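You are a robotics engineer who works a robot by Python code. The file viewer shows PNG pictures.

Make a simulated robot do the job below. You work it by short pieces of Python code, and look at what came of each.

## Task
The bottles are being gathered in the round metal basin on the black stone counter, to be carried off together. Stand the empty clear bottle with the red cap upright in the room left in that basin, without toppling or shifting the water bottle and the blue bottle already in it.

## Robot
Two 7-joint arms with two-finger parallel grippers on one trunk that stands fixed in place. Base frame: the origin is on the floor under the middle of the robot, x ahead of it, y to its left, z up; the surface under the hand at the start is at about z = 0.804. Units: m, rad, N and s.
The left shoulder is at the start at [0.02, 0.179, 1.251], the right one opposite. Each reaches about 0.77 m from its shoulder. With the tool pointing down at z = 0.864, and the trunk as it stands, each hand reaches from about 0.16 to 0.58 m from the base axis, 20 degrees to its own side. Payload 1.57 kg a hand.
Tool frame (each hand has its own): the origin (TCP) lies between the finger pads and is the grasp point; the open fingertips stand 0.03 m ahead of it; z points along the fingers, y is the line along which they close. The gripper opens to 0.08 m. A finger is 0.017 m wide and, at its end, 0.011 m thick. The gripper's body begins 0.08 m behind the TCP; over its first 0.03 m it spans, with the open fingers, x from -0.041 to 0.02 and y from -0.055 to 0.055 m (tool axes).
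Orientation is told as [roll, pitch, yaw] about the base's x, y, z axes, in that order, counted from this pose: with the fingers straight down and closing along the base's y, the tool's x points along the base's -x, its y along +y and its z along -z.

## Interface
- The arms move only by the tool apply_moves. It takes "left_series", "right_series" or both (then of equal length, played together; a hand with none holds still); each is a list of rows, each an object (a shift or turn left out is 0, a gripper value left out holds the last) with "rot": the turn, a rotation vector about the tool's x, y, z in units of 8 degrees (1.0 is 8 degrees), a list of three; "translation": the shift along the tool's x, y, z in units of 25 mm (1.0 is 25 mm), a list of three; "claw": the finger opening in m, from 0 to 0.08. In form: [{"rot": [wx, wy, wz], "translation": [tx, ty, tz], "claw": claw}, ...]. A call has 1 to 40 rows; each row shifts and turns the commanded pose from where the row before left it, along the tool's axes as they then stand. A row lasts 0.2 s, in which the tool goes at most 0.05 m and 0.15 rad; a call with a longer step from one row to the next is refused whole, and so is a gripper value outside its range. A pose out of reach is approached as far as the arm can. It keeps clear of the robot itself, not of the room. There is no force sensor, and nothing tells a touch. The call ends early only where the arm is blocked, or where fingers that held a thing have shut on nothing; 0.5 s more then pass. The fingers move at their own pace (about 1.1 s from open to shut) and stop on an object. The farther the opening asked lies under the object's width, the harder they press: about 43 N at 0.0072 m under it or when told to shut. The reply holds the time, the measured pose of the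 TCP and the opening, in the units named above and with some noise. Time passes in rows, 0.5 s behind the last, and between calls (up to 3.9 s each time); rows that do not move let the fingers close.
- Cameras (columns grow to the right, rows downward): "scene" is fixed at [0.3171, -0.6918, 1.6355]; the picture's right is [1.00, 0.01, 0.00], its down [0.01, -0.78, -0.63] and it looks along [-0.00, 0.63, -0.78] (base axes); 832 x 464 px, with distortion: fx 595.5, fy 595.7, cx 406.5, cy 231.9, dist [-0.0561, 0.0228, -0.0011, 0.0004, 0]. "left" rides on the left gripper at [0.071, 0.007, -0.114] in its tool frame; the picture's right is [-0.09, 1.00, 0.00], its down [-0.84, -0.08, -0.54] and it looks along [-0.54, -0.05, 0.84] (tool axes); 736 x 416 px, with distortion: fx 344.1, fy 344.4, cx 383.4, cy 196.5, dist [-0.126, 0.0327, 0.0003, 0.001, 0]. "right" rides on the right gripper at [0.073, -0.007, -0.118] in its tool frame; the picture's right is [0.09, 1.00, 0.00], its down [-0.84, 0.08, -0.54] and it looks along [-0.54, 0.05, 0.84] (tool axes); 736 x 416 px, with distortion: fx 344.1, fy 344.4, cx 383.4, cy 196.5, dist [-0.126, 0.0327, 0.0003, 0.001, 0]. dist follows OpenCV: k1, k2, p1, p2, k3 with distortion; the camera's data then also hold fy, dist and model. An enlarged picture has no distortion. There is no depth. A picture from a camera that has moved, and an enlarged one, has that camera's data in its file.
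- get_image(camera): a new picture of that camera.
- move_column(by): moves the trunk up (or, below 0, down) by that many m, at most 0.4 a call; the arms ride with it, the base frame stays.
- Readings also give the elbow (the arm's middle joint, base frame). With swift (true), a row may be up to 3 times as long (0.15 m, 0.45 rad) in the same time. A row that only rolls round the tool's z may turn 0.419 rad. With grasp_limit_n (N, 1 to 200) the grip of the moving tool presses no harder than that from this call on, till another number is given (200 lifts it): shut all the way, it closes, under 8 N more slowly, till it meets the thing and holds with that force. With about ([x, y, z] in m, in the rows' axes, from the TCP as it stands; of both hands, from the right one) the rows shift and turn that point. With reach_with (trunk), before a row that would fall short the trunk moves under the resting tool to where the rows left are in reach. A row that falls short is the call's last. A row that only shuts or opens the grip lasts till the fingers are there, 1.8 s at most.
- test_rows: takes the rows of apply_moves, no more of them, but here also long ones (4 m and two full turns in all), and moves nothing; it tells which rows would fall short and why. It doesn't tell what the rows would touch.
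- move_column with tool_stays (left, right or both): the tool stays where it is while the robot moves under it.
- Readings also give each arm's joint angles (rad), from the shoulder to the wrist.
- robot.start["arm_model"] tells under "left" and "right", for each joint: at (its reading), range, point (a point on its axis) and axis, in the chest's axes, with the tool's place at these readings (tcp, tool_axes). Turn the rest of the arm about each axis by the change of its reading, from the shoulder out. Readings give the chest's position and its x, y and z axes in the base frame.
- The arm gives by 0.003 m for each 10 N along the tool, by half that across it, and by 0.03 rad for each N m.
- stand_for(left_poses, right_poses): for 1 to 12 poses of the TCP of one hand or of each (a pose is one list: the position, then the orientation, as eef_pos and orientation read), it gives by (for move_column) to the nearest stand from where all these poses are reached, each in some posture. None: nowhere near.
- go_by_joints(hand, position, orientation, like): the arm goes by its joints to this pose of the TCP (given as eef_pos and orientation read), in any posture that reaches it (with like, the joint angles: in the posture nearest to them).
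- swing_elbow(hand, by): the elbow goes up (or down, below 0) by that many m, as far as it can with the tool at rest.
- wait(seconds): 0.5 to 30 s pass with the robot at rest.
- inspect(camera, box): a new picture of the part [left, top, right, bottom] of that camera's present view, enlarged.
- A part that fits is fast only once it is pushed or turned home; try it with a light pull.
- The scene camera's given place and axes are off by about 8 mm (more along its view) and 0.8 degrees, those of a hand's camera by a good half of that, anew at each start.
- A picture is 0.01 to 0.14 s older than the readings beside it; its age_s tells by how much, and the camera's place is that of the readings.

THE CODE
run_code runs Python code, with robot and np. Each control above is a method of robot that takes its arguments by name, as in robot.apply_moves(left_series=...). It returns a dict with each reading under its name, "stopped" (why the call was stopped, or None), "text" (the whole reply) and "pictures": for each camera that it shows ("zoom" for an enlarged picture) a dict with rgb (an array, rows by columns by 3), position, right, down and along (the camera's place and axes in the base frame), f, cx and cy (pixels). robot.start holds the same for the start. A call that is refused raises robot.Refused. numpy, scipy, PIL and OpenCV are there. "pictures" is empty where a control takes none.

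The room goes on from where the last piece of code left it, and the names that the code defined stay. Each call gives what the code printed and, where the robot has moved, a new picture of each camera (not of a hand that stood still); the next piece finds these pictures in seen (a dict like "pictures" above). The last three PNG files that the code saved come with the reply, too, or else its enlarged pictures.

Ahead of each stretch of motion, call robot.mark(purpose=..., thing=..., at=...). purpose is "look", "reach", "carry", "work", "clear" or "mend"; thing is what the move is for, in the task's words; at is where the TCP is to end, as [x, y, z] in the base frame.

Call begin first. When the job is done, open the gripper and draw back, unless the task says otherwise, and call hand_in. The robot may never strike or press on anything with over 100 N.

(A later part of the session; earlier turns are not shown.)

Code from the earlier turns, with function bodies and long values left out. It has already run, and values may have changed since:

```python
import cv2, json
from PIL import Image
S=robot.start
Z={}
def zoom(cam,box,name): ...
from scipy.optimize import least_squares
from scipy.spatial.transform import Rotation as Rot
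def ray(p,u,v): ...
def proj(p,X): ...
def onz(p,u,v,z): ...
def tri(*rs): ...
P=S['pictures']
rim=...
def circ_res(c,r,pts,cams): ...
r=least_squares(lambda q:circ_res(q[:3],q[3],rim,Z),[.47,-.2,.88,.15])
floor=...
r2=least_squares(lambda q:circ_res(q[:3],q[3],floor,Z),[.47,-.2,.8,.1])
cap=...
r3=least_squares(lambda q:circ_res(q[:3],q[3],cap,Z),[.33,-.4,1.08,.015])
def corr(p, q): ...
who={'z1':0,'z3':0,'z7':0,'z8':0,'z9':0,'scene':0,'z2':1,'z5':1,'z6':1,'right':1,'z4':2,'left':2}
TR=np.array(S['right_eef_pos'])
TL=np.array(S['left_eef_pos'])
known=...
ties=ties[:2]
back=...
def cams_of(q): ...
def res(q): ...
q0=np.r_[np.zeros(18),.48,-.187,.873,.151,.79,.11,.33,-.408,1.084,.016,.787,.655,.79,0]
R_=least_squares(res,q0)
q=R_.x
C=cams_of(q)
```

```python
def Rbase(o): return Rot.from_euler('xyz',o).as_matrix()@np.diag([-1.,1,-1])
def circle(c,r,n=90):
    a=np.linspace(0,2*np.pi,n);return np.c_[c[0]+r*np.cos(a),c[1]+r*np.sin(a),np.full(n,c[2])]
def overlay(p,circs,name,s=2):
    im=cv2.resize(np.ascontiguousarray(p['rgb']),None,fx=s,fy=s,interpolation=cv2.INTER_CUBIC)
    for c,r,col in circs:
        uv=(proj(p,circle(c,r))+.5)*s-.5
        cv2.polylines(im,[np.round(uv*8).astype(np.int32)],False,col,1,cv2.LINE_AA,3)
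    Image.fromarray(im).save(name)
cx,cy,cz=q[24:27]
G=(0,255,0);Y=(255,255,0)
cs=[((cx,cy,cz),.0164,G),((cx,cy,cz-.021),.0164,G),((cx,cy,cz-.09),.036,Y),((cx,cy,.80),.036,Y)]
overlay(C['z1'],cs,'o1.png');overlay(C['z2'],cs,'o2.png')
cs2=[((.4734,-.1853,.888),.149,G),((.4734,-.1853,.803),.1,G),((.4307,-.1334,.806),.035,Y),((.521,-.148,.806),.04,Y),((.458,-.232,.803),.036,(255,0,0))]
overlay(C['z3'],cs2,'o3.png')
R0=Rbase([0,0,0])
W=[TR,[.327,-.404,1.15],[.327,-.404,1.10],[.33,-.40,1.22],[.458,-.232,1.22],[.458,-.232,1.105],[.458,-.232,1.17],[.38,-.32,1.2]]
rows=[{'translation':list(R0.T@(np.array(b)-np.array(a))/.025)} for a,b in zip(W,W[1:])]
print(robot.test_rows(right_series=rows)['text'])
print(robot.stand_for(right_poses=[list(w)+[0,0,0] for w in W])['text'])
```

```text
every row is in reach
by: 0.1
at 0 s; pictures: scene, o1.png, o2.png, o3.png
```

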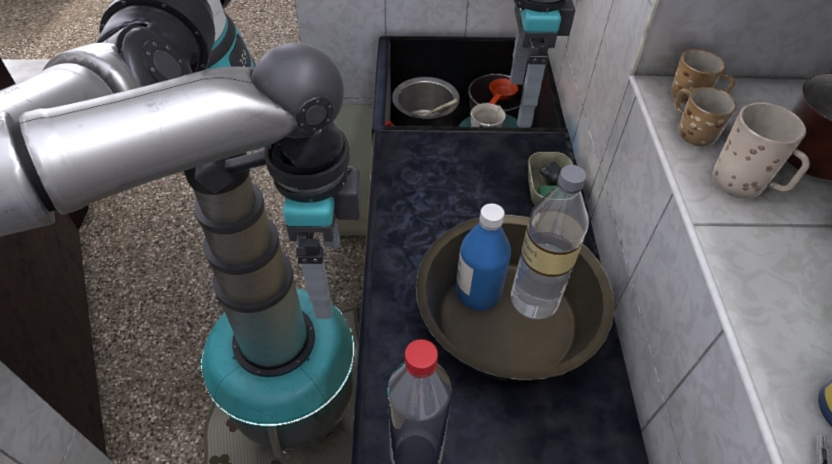

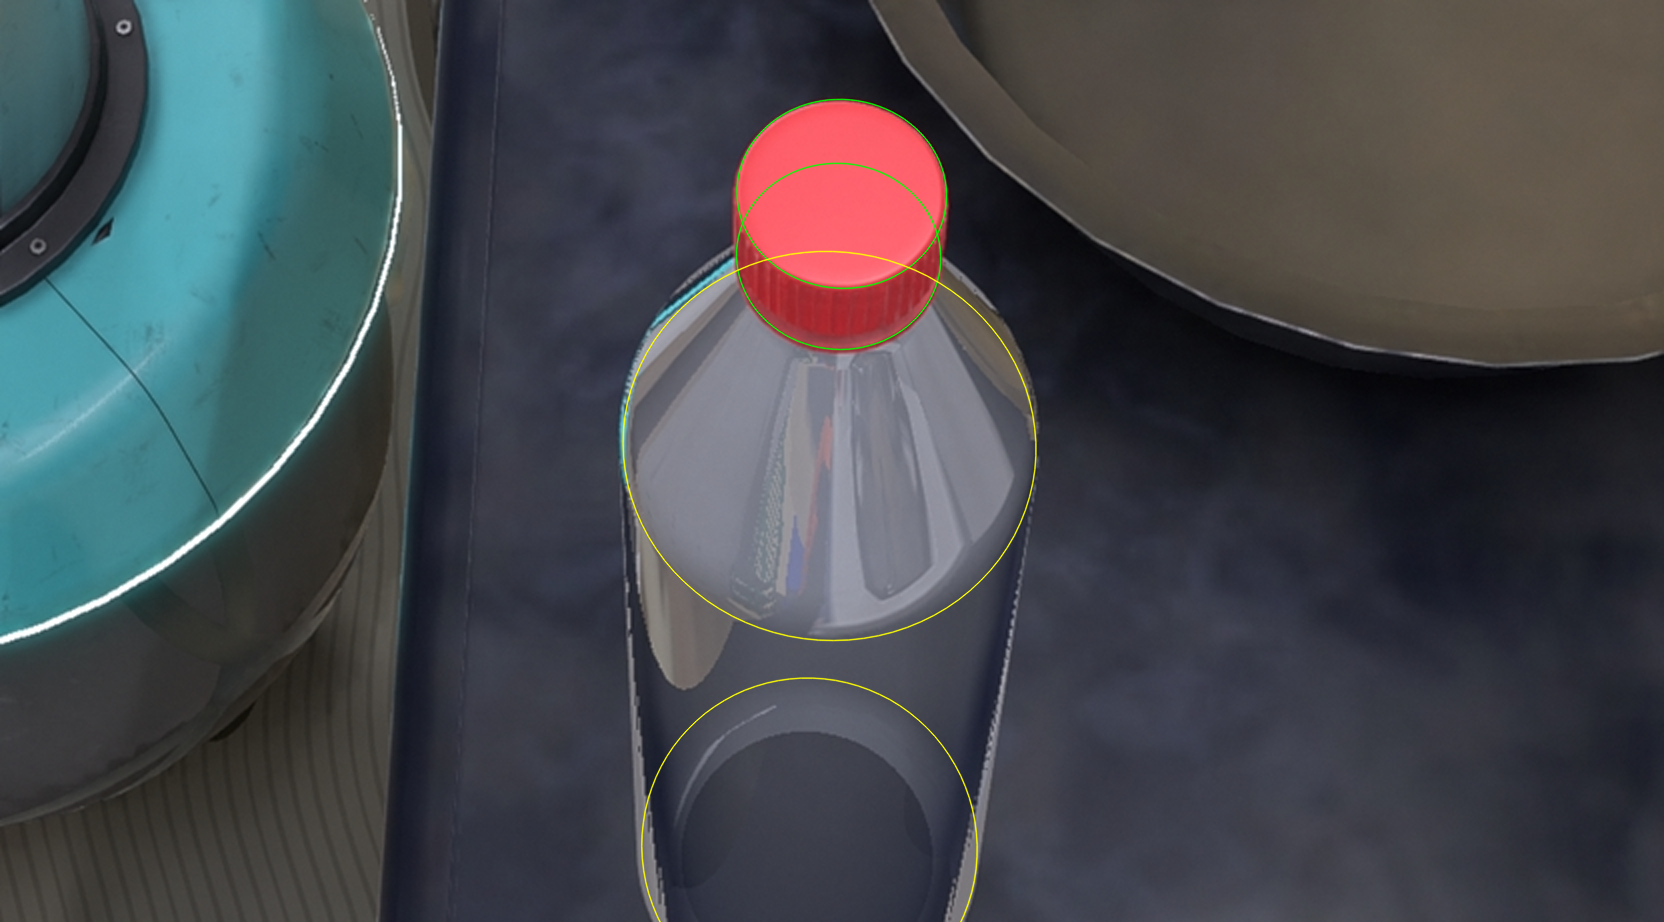

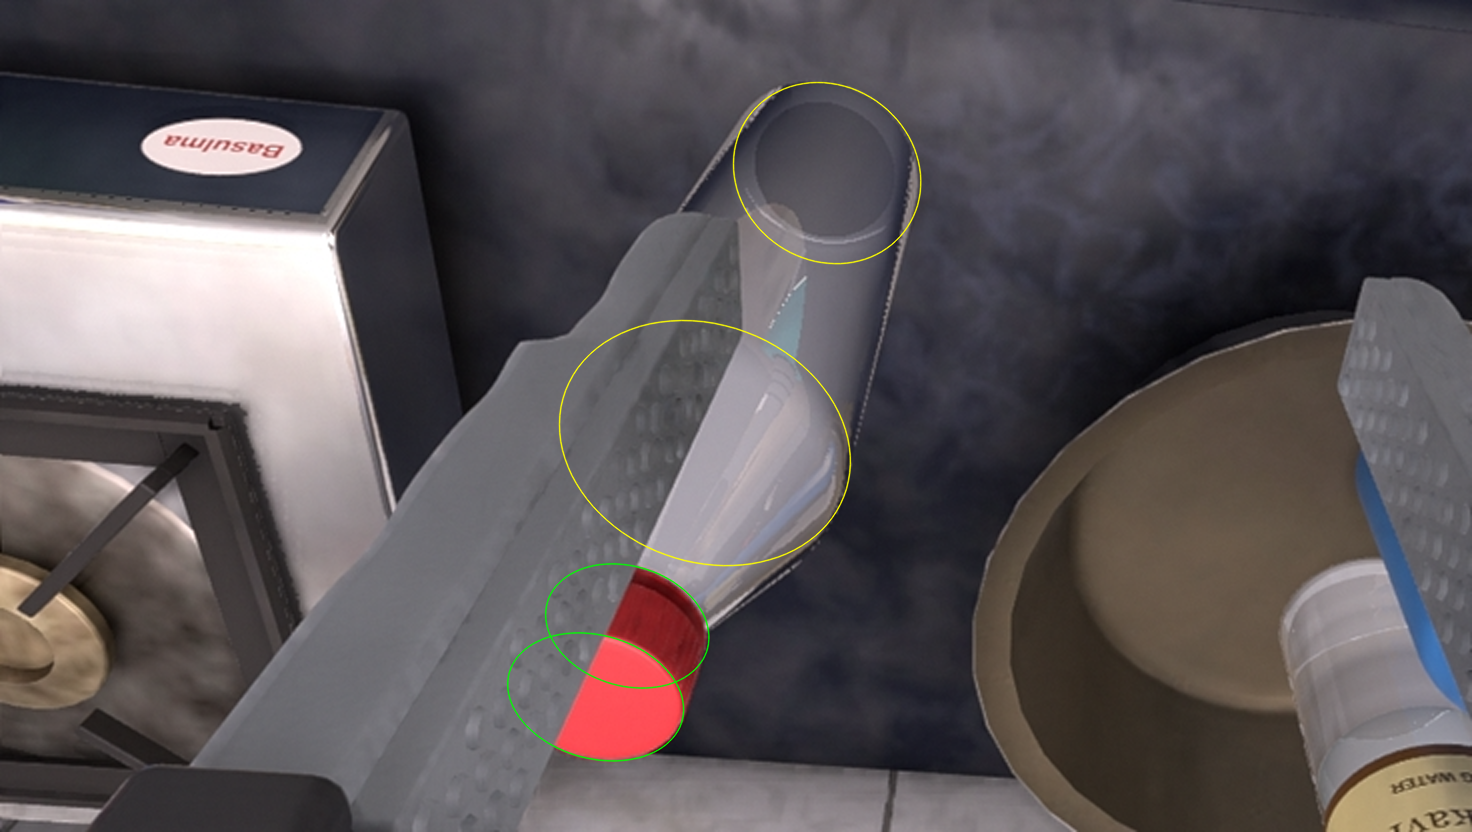

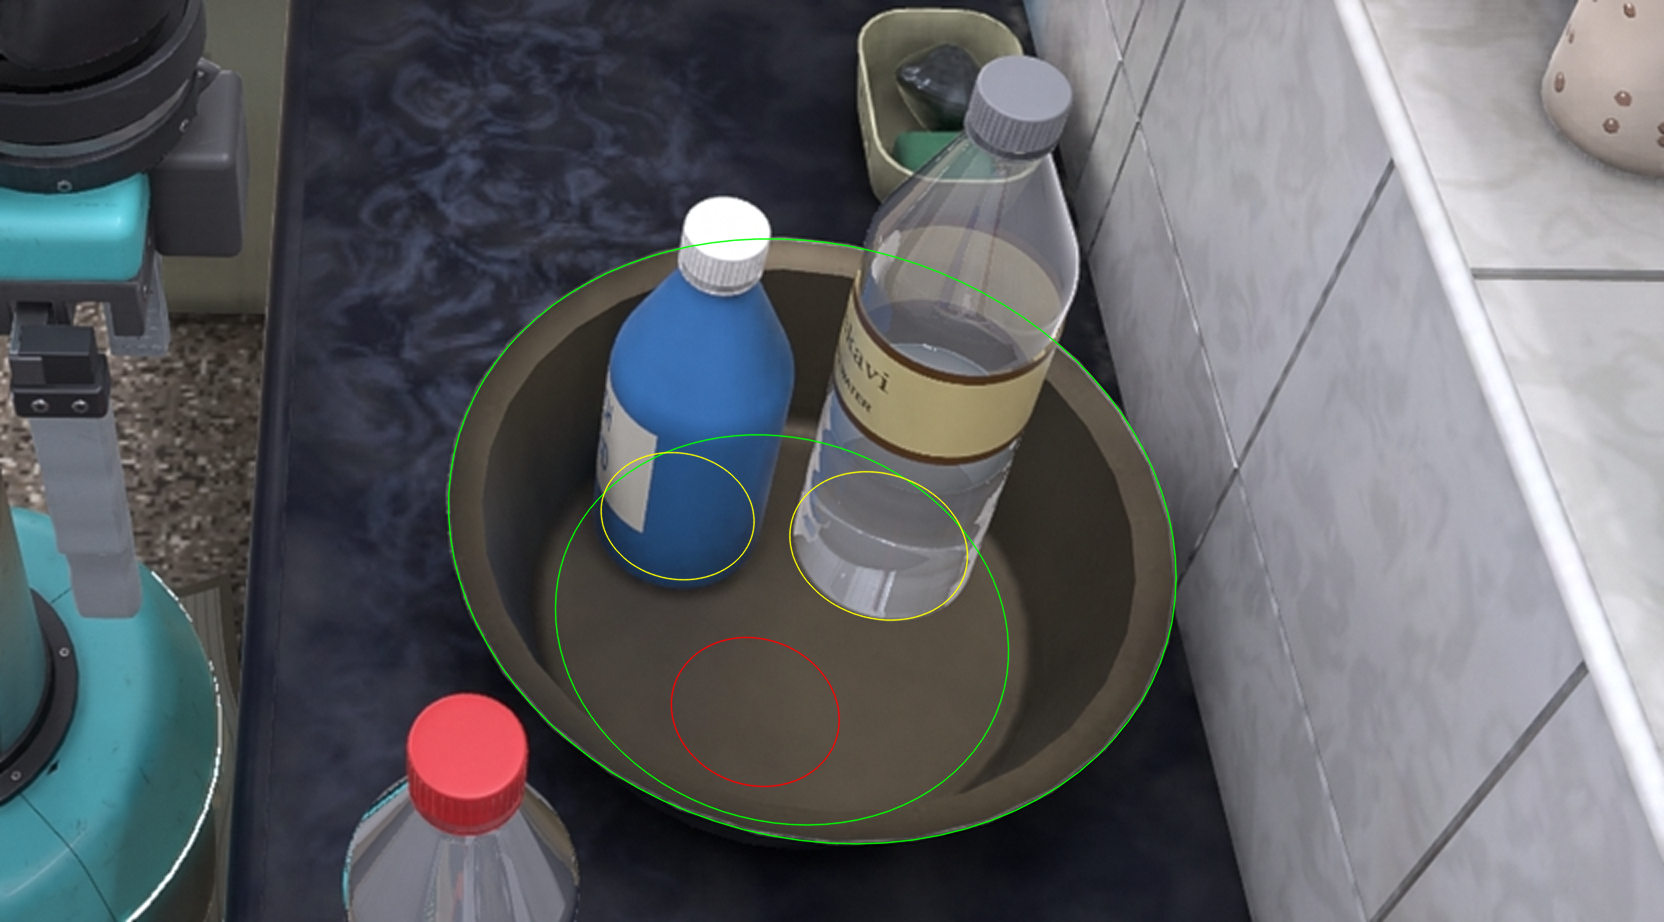

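```python
def path_rows(W,step=.025,claw=None,R=R0,minn=2):
    W=np.array(W,float);d=np.r_[0,np.cumsum(np.linalg.norm(np.diff(W,axis=0),axis=1))]
    n=max(minn,int(np.ceil(d[-1]*1.5/step)))
    t=np.linspace(0,1,n+1);s=(3*t**2-2*t**3)*d[-1]
    pts=np.c_[[np.interp(s,d,W[:,i]) for i in range(3)]].T
    rows=[{'translation':[float(x) for x in R.T@(b-a)/.025]} for a,b in zip(pts,pts[1:])]
    if claw is not None:
        for r in rows:r['claw']=claw
    return rows
allrows=path_rows(W[:2],.045)+path_rows(W[1:3],.045)+path_rows(W[2:6],.045)
print(len(allrows),robot.test_rows(right_series=allrows)['text'])
hov=[.327,-.404,1.14]
robot.mark(purpose='reach',thing='empty clear bottle with the red cap',at=[.327,-.404,1.10])
r=robot.apply_moves(right_series=path_rows([TR,[.31,-.391,1.147],hov],.03,claw=.065));print(r['text']);last=r
zoom('right',[280,0,480,200],'h1');zoom('scene',[370,280,480,400],'h2');
```

```text
22 every row is in reach
time_s: 1.9
left_eef_pos: [0.4596, -0.0508, 1.1641]
left_orientation: [-0.001, 0.0, -0.001]
left_finger_gap: 0.0797
left_joint angles: [1.574, -0.024, -1.066, 1.066, 1.312, -2.011, 1.035]
left_elbow: [0.3085, 0.1447, 1.2656]
right_eef_pos: [0.3281, -0.4044, 1.14]
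right_orientation: [0.0, 0.001, 0.001]
right_finger_gap: 0.0652
right_joint angles: [-0.12, 1.943, 0.15, 1.796, -1.206, 1.511, -2.876]
right_elbow: [0.0628, -0.4487, 1.3563]
right joints allow a turn about the tool's z of: [6.283, -0.175]
trunk travel left (down, up): [-0.304, 0.266]
chest position: [0.0006, 0.0004, 1.2506]
chest axes: [[1.0, 0.0, -0.0001], [0.0, 1.0, 0.0], [0.0001, 0.0, 1.0]]
h1 (416, 736, 3) {'position': array([ 0.2536, -0.4107,  1.2581]), 'right': array([-0.0916,  0.9958,  0.0004]), 'down': array([0.8375, 0.0768, 0.541 ]), 'along': array([ 0.5387,  0.05  , -0.841 ]), 'f': 679.4, 'cx': 375.7, 'cy': 409.0, 'age_s': 0.117}
h2 (461, 832, 3) {'position': array([ 0.3171, -0.6918,  1.6355]), 'right': array([1.    , 0.0071, 0.    ]), 'down': array([ 0.0055, -0.7798, -0.626 ]), 'along': array([-0.0044,  0.626 , -0.7798]), 'f': 2269.1, 'cx': 345.1, 'cy': -183.5, 'age_s': 0.107}
at 2 s; pictures: scene, right, h1.png, h2.png
```

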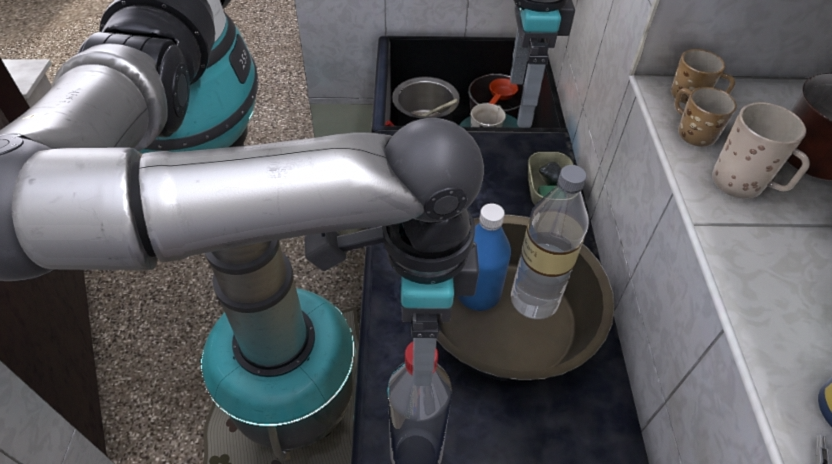

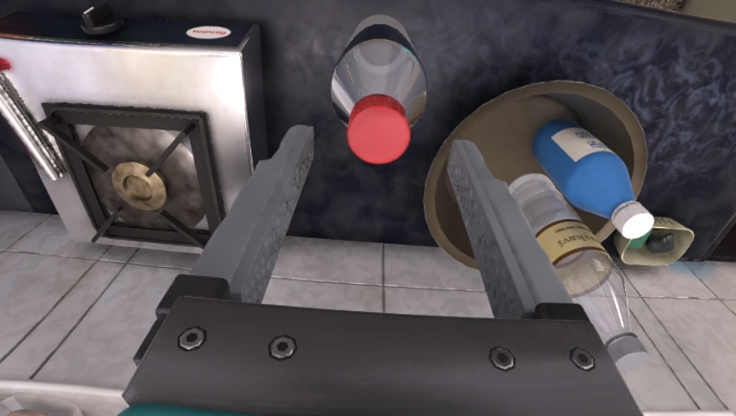

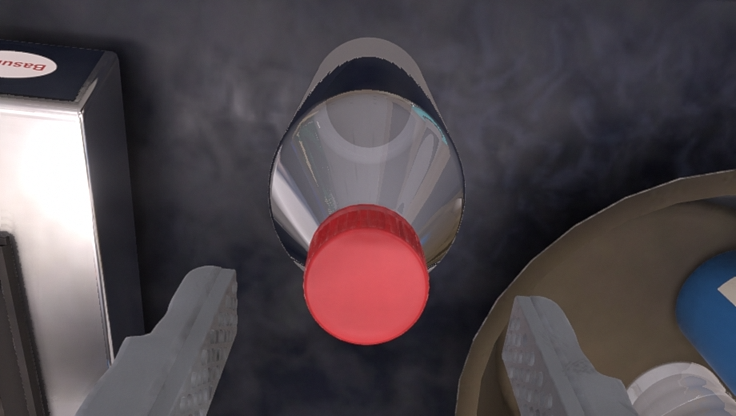

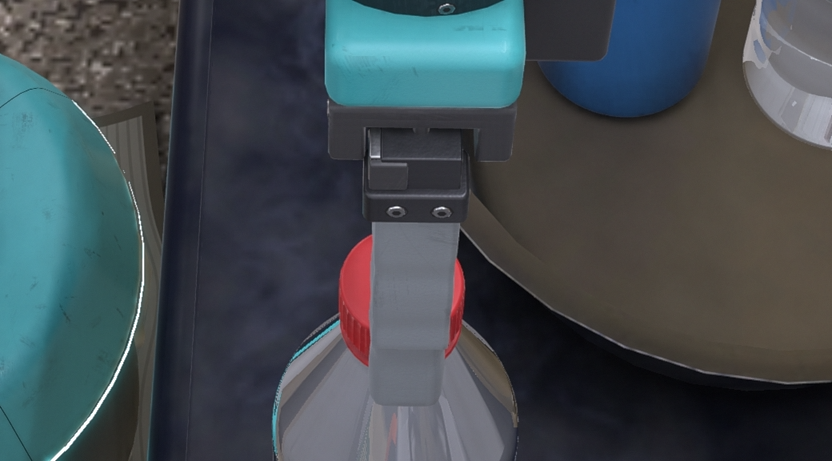

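```python
Z['r1']=seen['right'];who['r1']=1;who['h1']=1;who['h2']=0
zoom('right',[410,60,680,280],'h3');who['h3']=1
print({k:v for k,v in Z['r1'].items() if k!='rgb'})
cap['h1']=[(303,285),(429,290),(365,345),(367,229),(322,327),(410,329),(323,246),(411,247)]
ties[0].append(('r1',637,225))
back['r1']=[(384,243),(290,236),(30,211)]
T1=np.array([.3275,-.4042,1.14])
known.append(('h2',T1+[0,-.0325-.011,-.03],(406,405)))
R_=least_squares(res,q);q=R_.x
print(q[:18].reshape(3,6));print(q[18:]);print(np.sqrt(np.diag(np.linalg.inv(R_.jac.T@R_.jac)))[18:],np.std(R_.fun))
C=cams_of(q)
print(circ_res(q[24:27],q[27],cap,C))
for s in [-1,1]:
    print(proj(C['h1'],[T1+[dx,s*.0326,-.03] for dx in [-.0085,.0085]]),proj(Z['h1'],[T1+[dx,s*.0326,-.03] for dx in [-.0085,.0085]]))
```

```text
h3 (416, 736, 3) {'position': array([ 0.2536, -0.4107,  1.2581]), 'right': array([-0.0916,  0.9958,  0.0004]), 'down': array([0.8375, 0.0768, 0.541 ]), 'along': array([ 0.5387,  0.05  , -0.841 ]), 'f': 589.7, 'cx': 63.9, 'cy': 259.2, 'age_s': 0.117}
{'position': array([ 0.2536, -0.4107,  1.2581]), 'right': array([-0.0916,  0.9958,  0.0004]), 'down': array([0.8375, 0.0768, 0.541 ]), 'along': array([ 0.5387,  0.05  , -0.841 ]), 'f': 344.1, 'cx': 383.4, 'cy': 196.5, 'fy': 344.4, 'dist': array([-0.126 ,  0.0327,  0.0003,  0.001 ,  0.    ]), 'model': 'radial', 'age_s': 0.117}
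[[ 0.0124  0.0039 -0.0054 -0.0067  0.0001  0.0004]
 [-0.0024  0.0034  0.0058  0.0011  0.0031 -0.0009]
 [-0.0046 -0.0065  0.0059 -0.0017  0.0013 -0.0085]]
[ 0.4735 -0.1874  0.8904  0.1482  0.8096  0.1069  0.3264 -0.4044  1.0932
  0.0163  0.7948  0.6553  0.7972  0.0102]
[0.0012 0.002  0.003  0.0007 0.0039 0.0008 0.0006 0.0012 0.0019 0.0001
 0.0047 0.003  0.0043 0.0027] 0.6652602364615405
[ 0.0003 -0.0003  0.0004 -0.0002 -0.0002  0.      0.     -0.0002 -0.0007
 -0.      0.0001  0.0003  0.0002  0.0001 -0.      0.0001 -0.0003  0.0005
  0.0001 -0.0002  0.0002 -0.0001 -0.0001  0.0001  0.    ]
[[231.3413 278.4125]
 [233.1417 342.9168]] [[238.3425 291.7323]
 [239.5352 355.8407]]
[[505.5866 300.5076]
 [492.6946 362.5222]] [[513.8411 315.13  ]
 [500.2478 376.7617]]
at 2 s; pictures: h3.png
```

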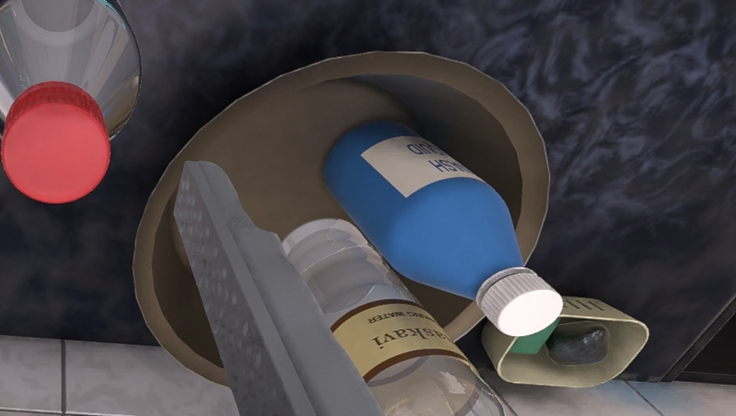

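```python
rim['h3']=[(134,258),(141,222),(180,152),(250,94),(330,58),(412,52),(480,71),(525,107),(549,170),(541,235),(140,305),(170,355)]
fing=[('h1',T1,-1,-.0326,(236,270)),('h1',T1,1,-.0326,(237,330)),('h1',T1,-1,.0326,(515,296)),('h1',T1,1,.0326,(502,360)),
 ('z2',TR,-1,-.04,(369,108)),('z2',TR,1,-.04,(371,168)),('z2',TR,-1,.04,(682,139)),('z2',TR,1,.04,(669,193)),
 ('z4',TL,-1,-.04,(451,283)),('z4',TL,1,-.04,(462,328)),('left',TL,-1,.04,(944/2,274/2)),('left',TL,1,.04,(938/2,329/2))]
known0=list(known)
ties[0][2]=('h3',530,312)
def res2(q):
    global known
    L,w=q[-2:]
    known=[(k,X+[0,0,.03-L],uv) for k,X,uv in known0]
    o=list(res(q[:-2]));C=cams_of(q)
    for k,T,sx,dy,uv in fing:
        oo,d=ray(C[k],*uv);o+=list(np.cross(T+[sx*w,dy,-L]-oo,d)/.0008)
    o+=[(L-.03)/.003,(w-.0085)/.0005]
    return np.array(o)
R_=least_squares(res2,np.r_[q,.03,.0085]);q2=R_.x
print(q2[:18].reshape(3,6));print(q2[18:]);print(np.sqrt(np.diag(np.linalg.inv(R_.jac.T@R_.jac)))[18:],np.std(R_.fun))
C=cams_of(q2)
print('white cap',tri(*[ray(C[k],u,v) for k,u,v in ties[0]]))
print('grey cap',tri(ray(C['z3'],512,45),ray(C['left'],497/2,447/2),ray(C['r1'],633,362)))
```

```text
[[ 0.0134  0.0036 -0.0063 -0.0064  0.0029  0.0012]
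 [-0.0043  0.0026  0.0034 -0.0005  0.0018  0.001 ]
 [-0.0054 -0.0073  0.0032 -0.0031 -0.     -0.0076]]
[ 0.4733 -0.1893  0.8901  0.1478  0.8095  0.1068  0.3266 -0.406   1.0918
  0.0163  0.7952  0.6537  0.7979  0.0071  0.0326  0.0081]
[0.0008 0.0007 0.0024 0.0004 0.0032 0.0007 0.0004 0.0003 0.0021 0.0001
 0.0037 0.0023 0.004  0.0023 0.002  0.0002] 0.7501936906143682
white cap (array([ 0.431 , -0.1376,  1.0048]), [0.0006, 0.0003, 0.0008])
grey cap (array([ 0.52  , -0.1548,  1.0977]), [0.0018, 0.0025, 0.0008])
at 2 s; pictures: none, as the robot has not moved
```

```python
Gp=np.array([.3266,-.406,1.101])
robot.mark(purpose='reach',thing='empty clear bottle with the red cap',at=Gp.tolist())
rows=path_rows([T1,Gp],.016,claw=.05)+[{},{'claw':0.0}]
r=robot.apply_moves(right_series=rows,grasp_limit_n=15);print(r['text']);rg=r
zoom('right',[280,0,480,220],'g1');zoom('scene',[340,324,500,464],'g2');
```

```text
time_s: 8.1
left_eef_pos: [0.4595, -0.0508, 1.1641]
left_orientation: [-0.001, 0.0, -0.001]
left_finger_gap: 0.0797
left_joint angles: [1.574, -0.024, -1.066, 1.066, 1.312, -2.011, 1.035]
left_elbow: [0.3085, 0.1447, 1.2656]
right_eef_pos: [0.3257, -0.4051, 1.1025]
right_orientation: [0.004, 0.0, 0.0]
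right_finger_gap: 0.0329
right_joint angles: [-0.157, 1.89, 0.108, 1.831, -1.274, 1.44, -2.859]
right_elbow: [0.0604, -0.4559, 1.3417]
right joints allow a turn about the tool's z of: [6.283, -0.175]
trunk travel left (down, up): [-0.304, 0.266]
chest position: [0.0005, 0.0004, 1.2506]
chest axes: [[1.0, 0.0, 0.0], [0.0, 1.0, 0.0], [0.0, 0.0, 1.0]]
g1 (416, 736, 3) {'position': array([ 0.2539, -0.4121,  1.2194]), 'right': array([-0.0922,  0.9957,  0.0041]), 'down': array([0.8372, 0.0753, 0.5416]), 'along': array([ 0.5391,  0.0533, -0.8406]), 'f': 619.6, 'cx': 374.9, 'cy': 373.0, 'age_s': 0.122}
g2 (461, 832, 3) {'position': array([ 0.3171, -0.6918,  1.6355]), 'right': array([1.    , 0.0071, 0.    ]), 'down': array([ 0.0055, -0.7798, -0.626 ]), 'along': array([-0.0044,  0.626 , -0.7798]), 'f': 1929.8, 'cx': 371.8, 'cy': -299.1, 'age_s': 0.096}
at 10 s; pictures: scene, right, g1.png, g2.png
```

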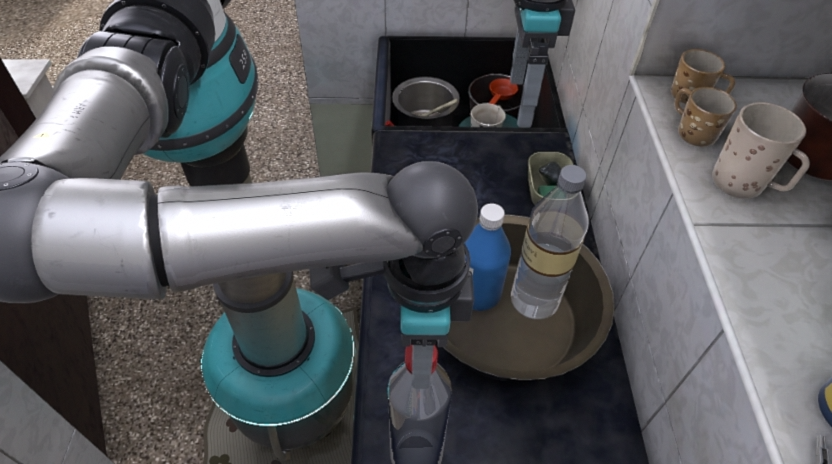

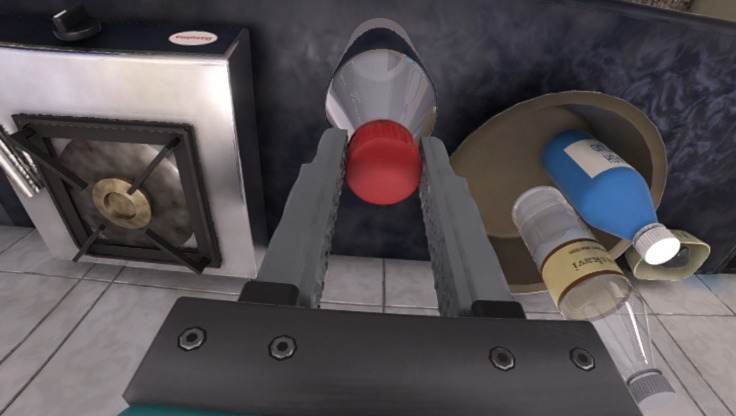

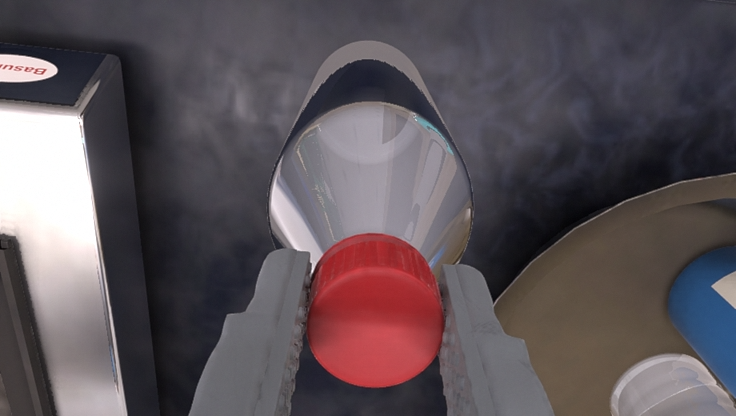

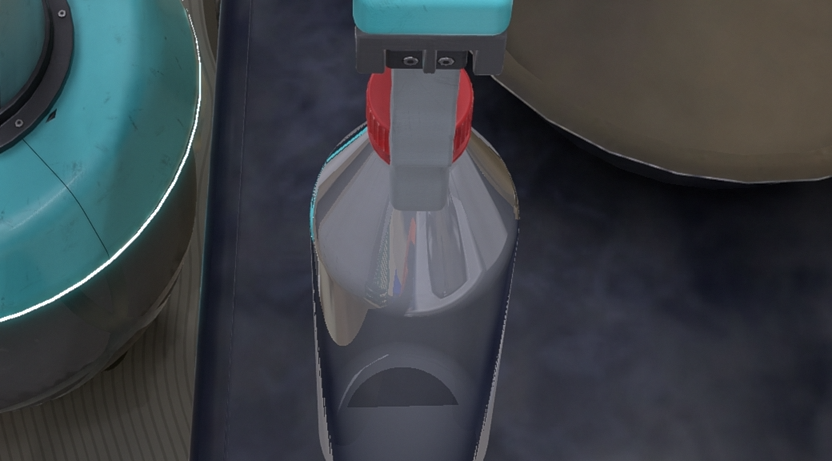

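```python
tgt=np.array([.459,-.236]);u=tgt-Gp[:2];D=np.linalg.norm(u);u/=D
H=1.101+.125
def pt(s,z):return np.r_[Gp[:2]+u*s,z]
Wc=[Gp]+[pt(.05*(1-np.cos(a)),H-.06+.06*np.sin(a)) for a in np.linspace(0,np.pi/2,8)]+[pt(D-.04+.04*np.sin(a),H-.04+.04*np.cos(a)) for a in np.linspace(0,np.pi/2,8)]+[pt(D,1.126)]
rows=path_rows(Wc,.032)
t=robot.test_rows(right_series=rows)['text'];print(len(rows),t)
if t.startswith('every row'):
    robot.mark(purpose='carry',thing='empty clear bottle with the red cap',at=[.459,-.236,1.106])
    r=robot.apply_moves(right_series=rows);print(r['text']);rc=r
    zoom('right',[250,0,550,220],'c1');zoom('scene',[410,270,620,390],'c2');zoom('left',[120,0,420,230],'c3');
```

```text
19 every row is in reach
time_s: 15.9
left_eef_pos: [0.4595, -0.051, 1.1641]
left_orientation: [-0.001, 0.0, -0.001]
left_finger_gap: 0.0797
left_joint angles: [1.576, -0.026, -1.065, 1.065, 1.312, -2.011, 1.035]
left_elbow: [0.3114, 0.147, 1.2673]
right_eef_pos: [0.4597, -0.2359, 1.1251]
right_orientation: [0.004, 0.0, -0.002]
right_finger_gap: 0.0329
right_joint angles: [-0.916, 2.445, 0.819, 1.477, -1.042, 1.358, -2.608]
right_elbow: [0.2195, -0.3532, 1.3763]
right joints allow a turn about the tool's z of: [5.585, -0.349]
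trunk travel left (down, up): [-0.304, 0.266]
chest position: [-0.0002, -0.0013, 1.2496]
chest axes: [[1.0, 0.0, -0.0001], [0.0, 1.0, 0.0], [0.0001, 0.0, 1.0]]
c1 (416, 736, 3) {'position': array([ 0.3877, -0.2428,  1.2428]), 'right': array([-0.0921,  0.9957,  0.0037]), 'down': array([0.8382, 0.0756, 0.54  ]), 'along': array([ 0.5375,  0.0528, -0.8417]), 'f': 610.4, 'cx': 335.8, 'cy': 373.2, 'age_s': 0.112}
c2 (461, 832, 3) {'position': array([ 0.3171, -0.6918,  1.6355]), 'right': array([1.    , 0.0071, 0.    ]), 'down': array([ 0.0055, -0.7798, -0.626 ]), 'along': array([-0.0044,  0.626 , -0.7798]), 'f': 2253.3, 'cx': 1.1, 'cy': -144.3, 'age_s': 0.099}
c3 (416, 736, 3) {'position': array([ 0.3875, -0.0433,  1.277 ]), 'right': array([0.0917, 0.9958, 0.0018]), 'down': array([ 0.8367, -0.0781,  0.5421]), 'along': array([ 0.54  , -0.0482, -0.8403]), 'f': 561.3, 'cx': 576.7, 'cy': 357.2, 'age_s': 0.121}
at 18 s; pictures: scene, right, c1.png, c2.png, c3.png
```

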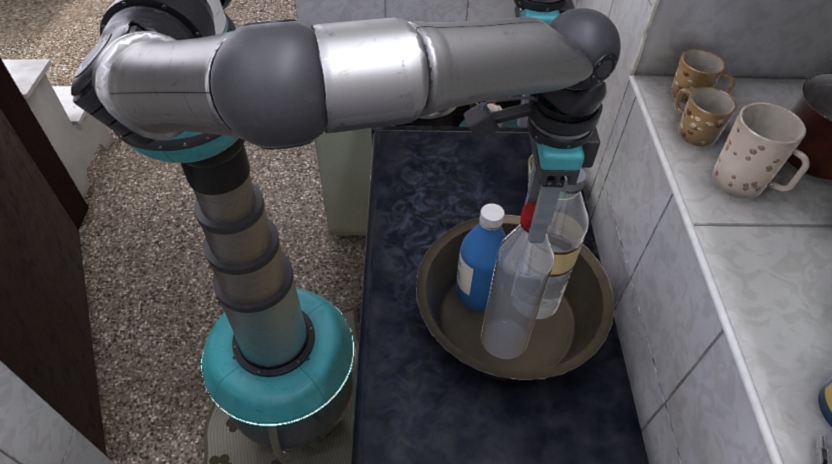

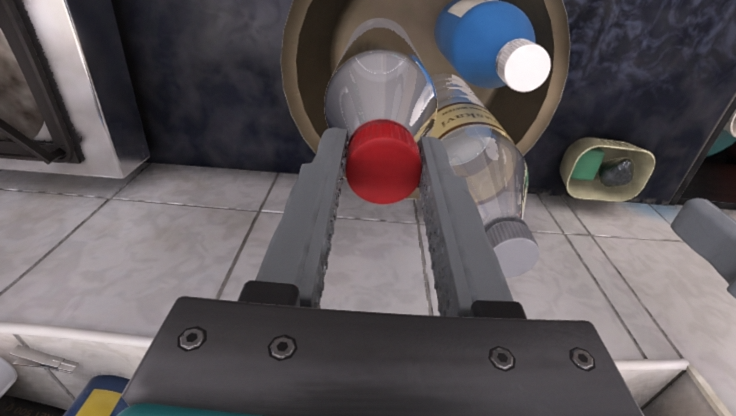

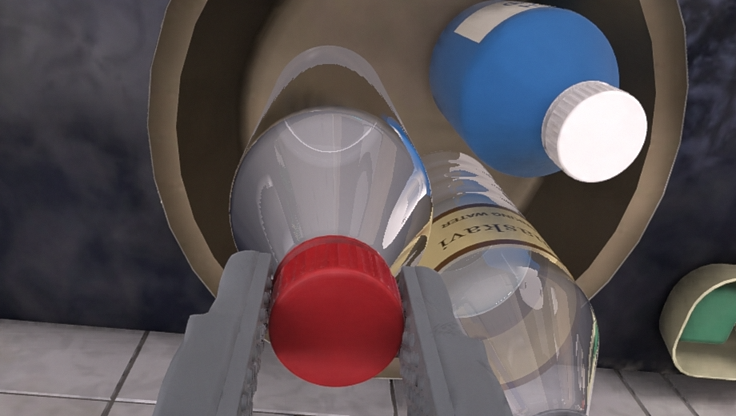

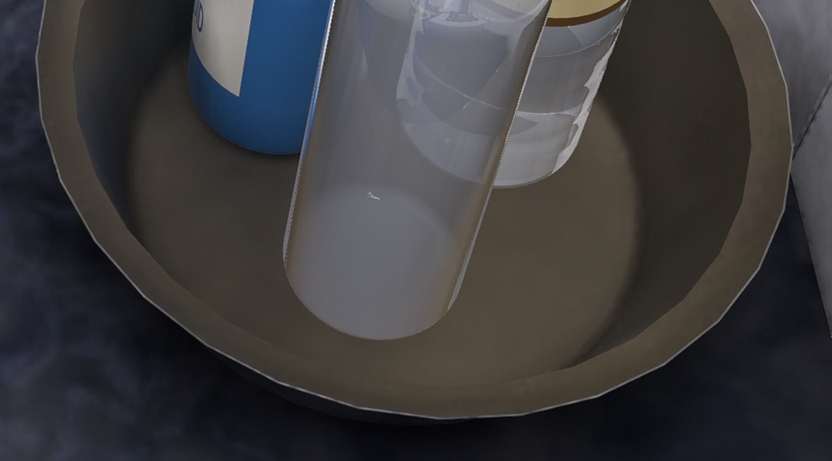

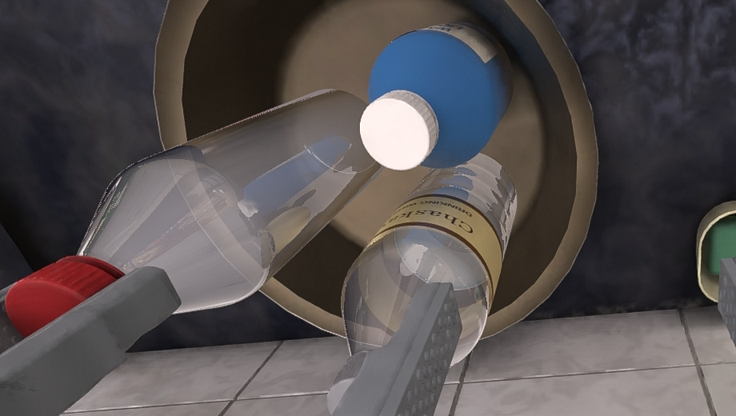

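```python
Z['r2']=seen['right'];who.update(r2=1,c1=1,c2=0,c3=2,g1=1,g2=0)
C=cams_of(q2)
wc,e=tri(*[ray(C[k],u_,v) for k,u_,v in ties[0]+[('c1',602,136)]]);print('white',wc,e)
gc,e=tri(ray(C['z3'],512,45),ray(C['r2'],514,257));print('grey',gc,e)
def dist_axis(p,uv,c):
    o,d=ray(p,*uv);n=np.array([-d[1],d[0]]);n/=np.linalg.norm(n);return (o[:2]-c[:2])@n
def footz(p,uvs,c,r):
    out=[]
    for uv in uvs:
        o,d=ray(p,*uv);a=d[:2]@d[:2];b=2*d[:2]@(o[:2]-c[:2]);cc=((o[:2]-c[:2])**2).sum()-r*r
        t=(-b-np.sqrt(b*b-4*a*cc))/2/a;out.append(o[2]+t*d[2])
    return np.array(out)
for n,c,sides,foot in [('red',np.array([.4597,-.2355]),[(296,185),(478,240)],[(385,339),(340,330),(420,333)]),('water',gc,[(406,55),(600,88)],[(500,187),(450,174),(530,183)]),('blue',wc,[(190,40),(372,45)],[(278,154),(240,147),(310,149)])]:
    ds=[dist_axis(C['c2'],s,c) for s in sides];rr=abs(ds[0]-ds[1])/2
    print(n,np.array(ds),rr,footz(C['c2'],foot,c,rr))
```

```text
white [ 0.4307 -0.1378  1.0048] [0.0005, 0.0004, 0.001, 0.0008]
grey [ 0.523  -0.1506  1.0939] [0.0005, 0.0005]
red [ 0.0331 -0.0398] 0.03645720734098297 [0.8237 0.8263 0.8186]
water [ 0.0392 -0.0414] 0.04027458986222309 [0.8065 0.8074 0.8062]
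blue [ 0.0384 -0.0381] 0.038246179164438183 [0.8069 0.8061 0.8075]
at 18 s; pictures: none, as the robot has not moved
```

```python
robot.mark(purpose='carry',thing='empty clear bottle with the red cap',at=[.459,-.236,1.1055])
r=robot.apply_moves(right_series=path_rows([pt(D,1.126),pt(D,1.1055)],.007));print(r['text'])
zoom('right',[250,0,550,220],'d1');zoom('scene',[410,270,620,390],'d2');zoom('left',[120,0,420,230],'d3');
def redc(p):
    a=p['rgb'].astype(float);m=(a[...,0]>1.8*a[...,1])&(a[...,0]>60);ys,xs=np.nonzero(m);return xs.mean().round(2),ys.mean().round(2),m.sum()
print(redc(Z['c1']),redc(Z['d1']))
```

```text
time_s: 20.0
left_eef_pos: [0.4595, -0.0508, 1.1641]
left_orientation: [-0.001, 0.0, -0.001]
left_finger_gap: 0.0797
left_joint angles: [1.576, -0.026, -1.065, 1.065, 1.312, -2.011, 1.035]
left_elbow: [0.3114, 0.147, 1.2673]
right_eef_pos: [0.4598, -0.2349, 1.1063]
right_orientation: [0.004, 0.0, 0.0]
right_finger_gap: 0.0329
right_joint angles: [-0.944, 2.44, 0.803, 1.497, -1.063, 1.311, -2.597]
right_elbow: [0.2234, -0.3521, 1.3717]
right joints allow a turn about the tool's z of: [5.585, -0.349]
trunk travel left (down, up): [-0.304, 0.266]
chest position: [-0.0003, -0.0012, 1.2496]
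chest axes: [[1.0, 0.0, 0.0], [0.0, 1.0, 0.0], [0.0, 0.0, 1.0]]
d1 (416, 736, 3) {'position': array([ 0.3864, -0.2421,  1.223 ]), 'right': array([-0.0908,  0.9958,  0.0036]), 'down': array([0.8378, 0.0744, 0.5409]), 'along': array([ 0.5383,  0.0521, -0.8411]), 'f': 610.4, 'cx': 335.8, 'cy': 373.2, 'age_s': 0.122}
d2 (461, 832, 3) {'position': array([ 0.3171, -0.6918,  1.6355]), 'right': array([1.    , 0.0071, 0.    ]), 'down': array([ 0.0055, -0.7798, -0.626 ]), 'along': array([-0.0044,  0.626 , -0.7798]), 'f': 2253.3, 'cx': 1.1, 'cy': -144.3, 'age_s': 0.096}
d3 (416, 736, 3) {'position': array([ 0.3875, -0.0433,  1.277 ]), 'right': array([0.0917, 0.9958, 0.0018]), 'down': array([ 0.8366, -0.0781,  0.5421]), 'along': array([ 0.54  , -0.0482, -0.8403]), 'f': 561.3, 'cx': 576.7, 'cy': 357.2, 'age_s': 0.095}
(np.float64(335.28), np.float64(311.98), np.int64(16385)) (np.float64(335.27), np.float64(312.12), np.int64(16408))
at 22 s; pictures: scene, right, d1.png, d2.png, d3.png
```

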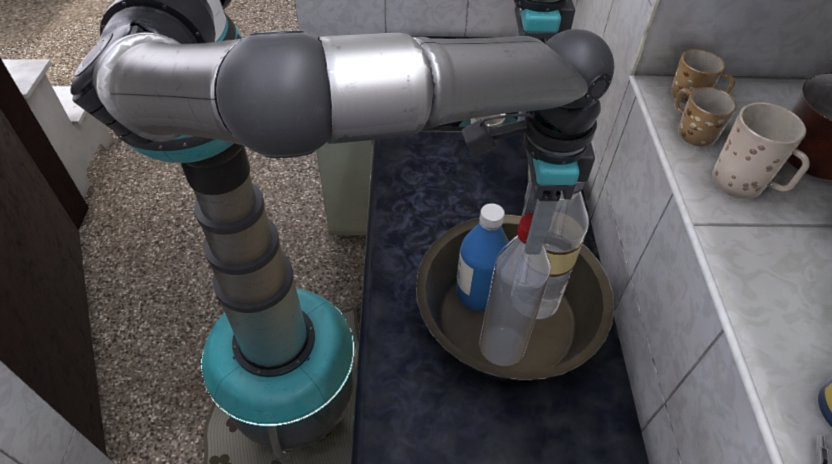

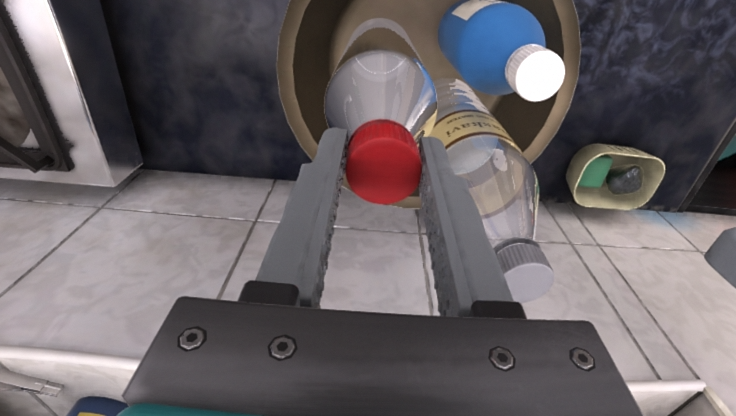

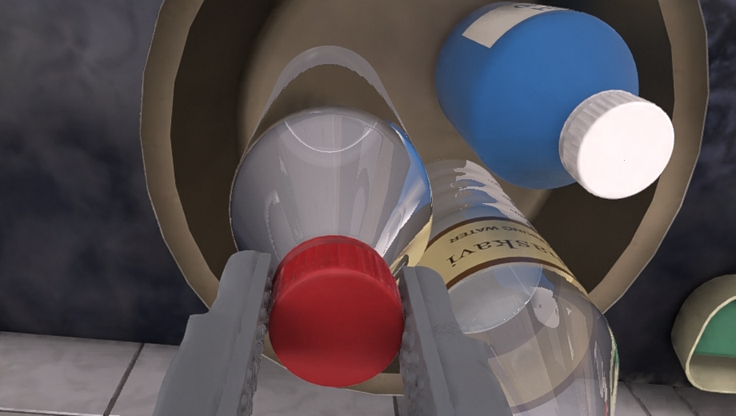

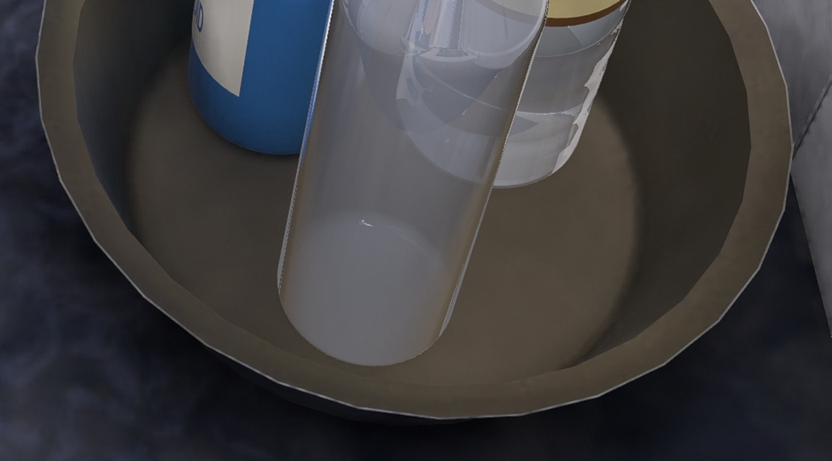

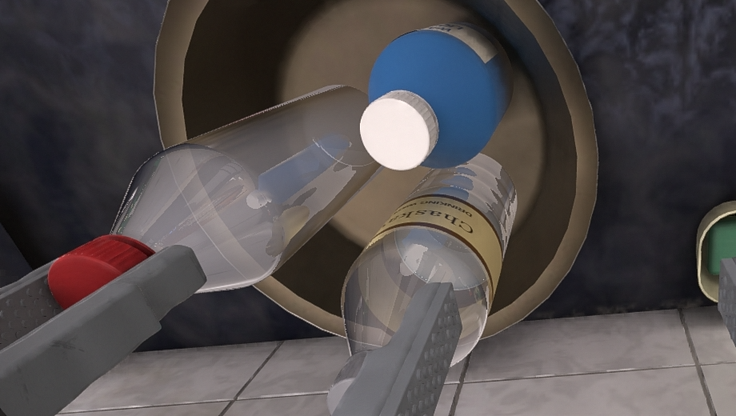

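```python
robot.mark(purpose='carry',thing='empty clear bottle with the red cap',at=[.459,-.236,1.103])
r=robot.apply_moves(right_series=path_rows([pt(D,1.1055),pt(D,1.103)],.007));print(r['text'])
zoom('right',[250,0,550,220],'e1');zoom('scene',[410,270,620,390],'e2');zoom('left',[120,0,420,230],'e3');
print(redc(Z['d1']),redc(Z['e1']));print(redc(Z['c3']),redc(Z['d3']),redc(Z['e3']))
for k in ['c2','d2','e2']:
    a=Z[k]['rgb'].astype(float);b=(a[...,2]-a[...,0])[320:385,368:392].mean(1);g=-np.diff(b);i=g.argmax();w=g[i-3:i+4];print(k,320+(w*np.arange(i-3,i+4)).sum()/w.sum())
```

```text
time_s: 23.3
left_eef_pos: [0.4592, -0.0508, 1.1643]
left_orientation: [-0.001, 0.0, -0.001]
left_finger_gap: 0.0797
left_joint angles: [1.576, -0.026, -1.065, 1.065, 1.312, -2.011, 1.035]
left_elbow: [0.3114, 0.147, 1.2673]
right_eef_pos: [0.4597, -0.2349, 1.1062]
right_orientation: [0.004, 0.0, -0.002]
right_finger_gap: 0.0329
right_joint angles: [-0.944, 2.44, 0.803, 1.497, -1.063, 1.311, -2.597]
right_elbow: [0.2234, -0.3521, 1.3717]
right joints allow a turn about the tool's z of: [5.585, -0.349]
trunk travel left (down, up): [-0.304, 0.266]
chest position: [-0.0005, -0.0011, 1.2497]
chest axes: [[1.0, 0.0, 0.0002], [0.0, 1.0, -0.0001], [-0.0002, 0.0001, 1.0]]
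e1 (416, 736, 3) {'position': array([ 0.3865, -0.242 ,  1.223 ]), 'right': array([-0.0907,  0.9958,  0.0033]), 'down': array([0.8377, 0.0745, 0.541 ]), 'along': array([ 0.5385,  0.0518, -0.8411]), 'f': 610.4, 'cx': 335.8, 'cy': 373.2, 'age_s': 0.115}
e2 (461, 832, 3) {'position': array([ 0.3171, -0.6918,  1.6355]), 'right': array([1.    , 0.0071, 0.    ]), 'down': array([ 0.0055, -0.7798, -0.626 ]), 'along': array([-0.0044,  0.626 , -0.7798]), 'f': 2253.3, 'cx': 1.1, 'cy': -144.3, 'age_s': 0.122}
e3 (416, 736, 3) {'position': array([ 0.3872, -0.0432,  1.277 ]), 'right': array([0.0917, 0.9958, 0.0017]), 'down': array([ 0.8365, -0.078 ,  0.5423]), 'along': array([ 0.5402, -0.0482, -0.8401]), 'f': 561.3, 'cx': 576.7, 'cy': 357.2, 'age_s': 0.097}
(np.float64(335.27), np.float64(312.12), np.int64(16408)) (np.float64(335.34), np.float64(312.08), np.int64(16329))
(np.float64(55.24), np.float64(290.79), np.int64(5089)) (np.float64(92.62), np.float64(266.52), np.int64(4206)) (np.float64(93.55), np.float64(267.08), np.int64(4203))
c2 337.865
d2 363.99234693877554
e2 363.78316326530614
at 25 s; pictures: scene, e1.png, e2.png, e3.png
```

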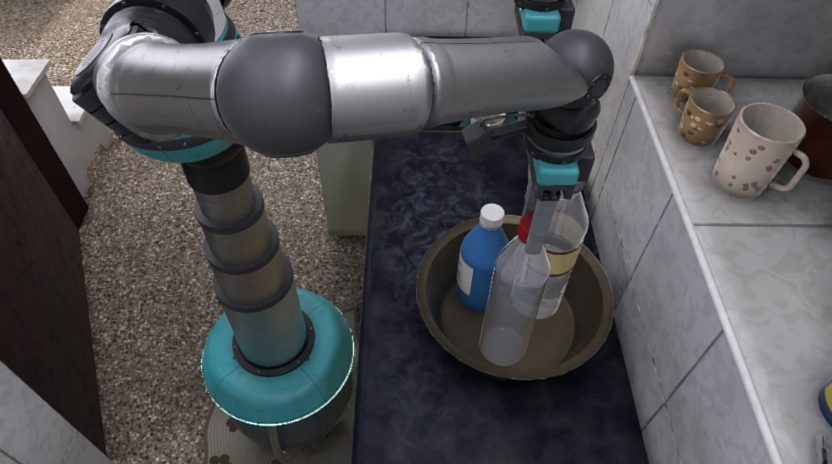

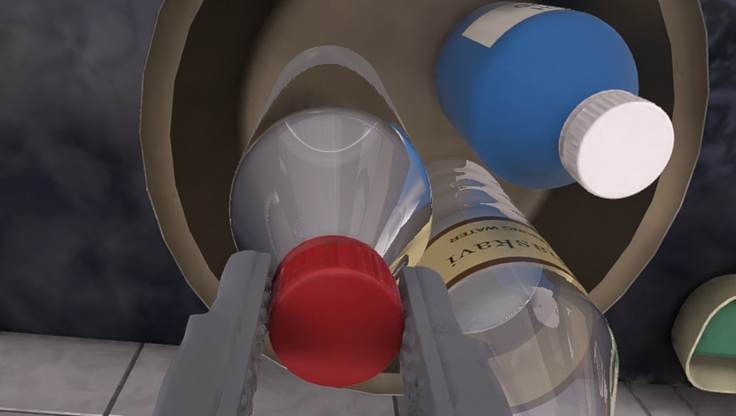

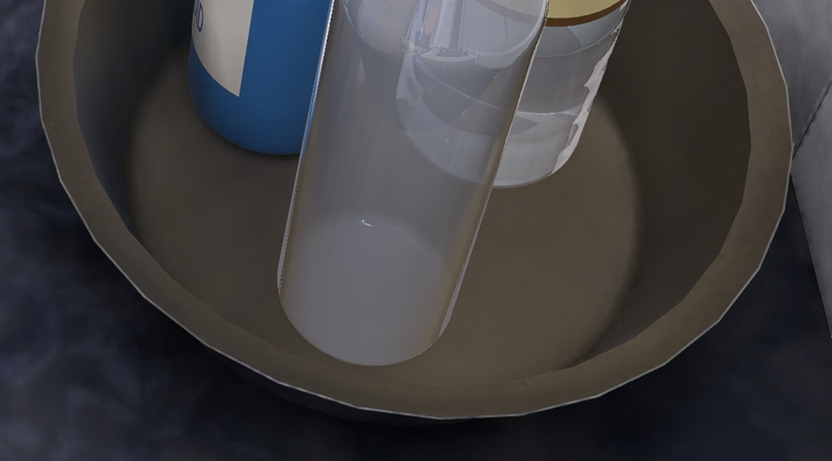

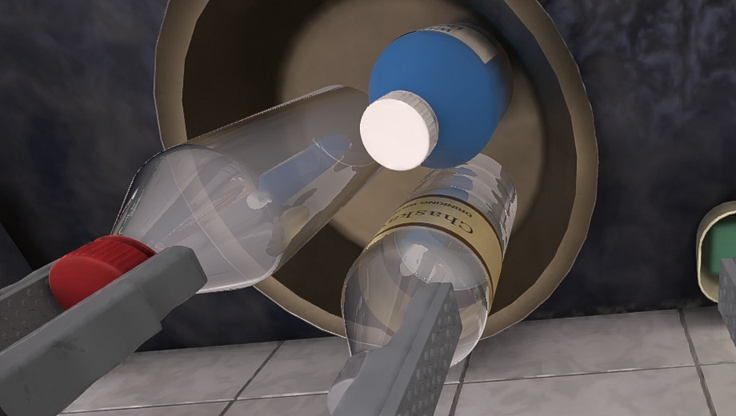

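```python
Wr=[pt(D,1.103)]+[pt(D-.035*(1-np.cos(a)),1.15+.035*np.sin(a)) for a in np.linspace(0,np.pi/2,7)]+[pt(D-.10,1.185)]
rows=[{'claw':.065}]+path_rows(Wr,.03)
t=robot.test_rows(right_series=rows)['text'];print(len(rows),t)
if t.startswith('every row'):
    robot.mark(purpose='clear',thing='empty clear bottle with the red cap',at=Wr[-1].tolist())
    r=robot.apply_moves(right_series=rows);print(r['text'])
    zoom('scene',[400,150,640,400],'f1');zoom('left',[120,0,420,230],'f2');
```

```text
10 every row is in reach
time_s: 30.5
left_eef_pos: [0.4595, -0.0509, 1.1641]
left_orientation: [-0.001, 0.0, -0.001]
left_finger_gap: 0.0797
left_joint angles: [1.574, -0.026, -1.065, 1.066, 1.312, -2.011, 1.035]
left_elbow: [0.3114, 0.147, 1.2673]
right_eef_pos: [0.3974, -0.3139, 1.187]
right_orientation: [0.004, -0.002, 0.0]
right_finger_gap: 0.0652
right_joint angles: [-0.644, 2.171, 0.766, 1.62, -1.1, 1.573, -2.695]
right_elbow: [0.1439, -0.4088, 1.3817]
right joints allow a turn about the tool's z of: [5.934, -0.349]
trunk travel left (down, up): [-0.304, 0.266]
chest position: [0.0004, 0.0006, 1.2504]
chest axes: [[1.0, 0.0, 0.0], [0.0, 1.0, 0.0001], [0.0, -0.0001, 1.0]]
f1 (461, 832, 3) {'position': array([ 0.3171, -0.6918,  1.6355]), 'right': array([1.    , 0.0071, 0.    ]), 'down': array([ 0.0055, -0.7798, -0.626 ]), 'along': array([-0.0044,  0.626 , -0.7798]), 'f': 1085.4, 'cx': 206.5, 'cy': 150.2, 'age_s': 0.106}
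f2 (416, 736, 3) {'position': array([ 0.3875, -0.0434,  1.2769]), 'right': array([0.0917, 0.9958, 0.0016]), 'down': array([ 0.8368, -0.078 ,  0.5419]), 'along': array([ 0.5397, -0.0483, -0.8404]), 'f': 561.3, 'cx': 576.7, 'cy': 357.2, 'age_s': 0.124}
at 30 s; pictures: scene, right, f1.png, f2.png
```

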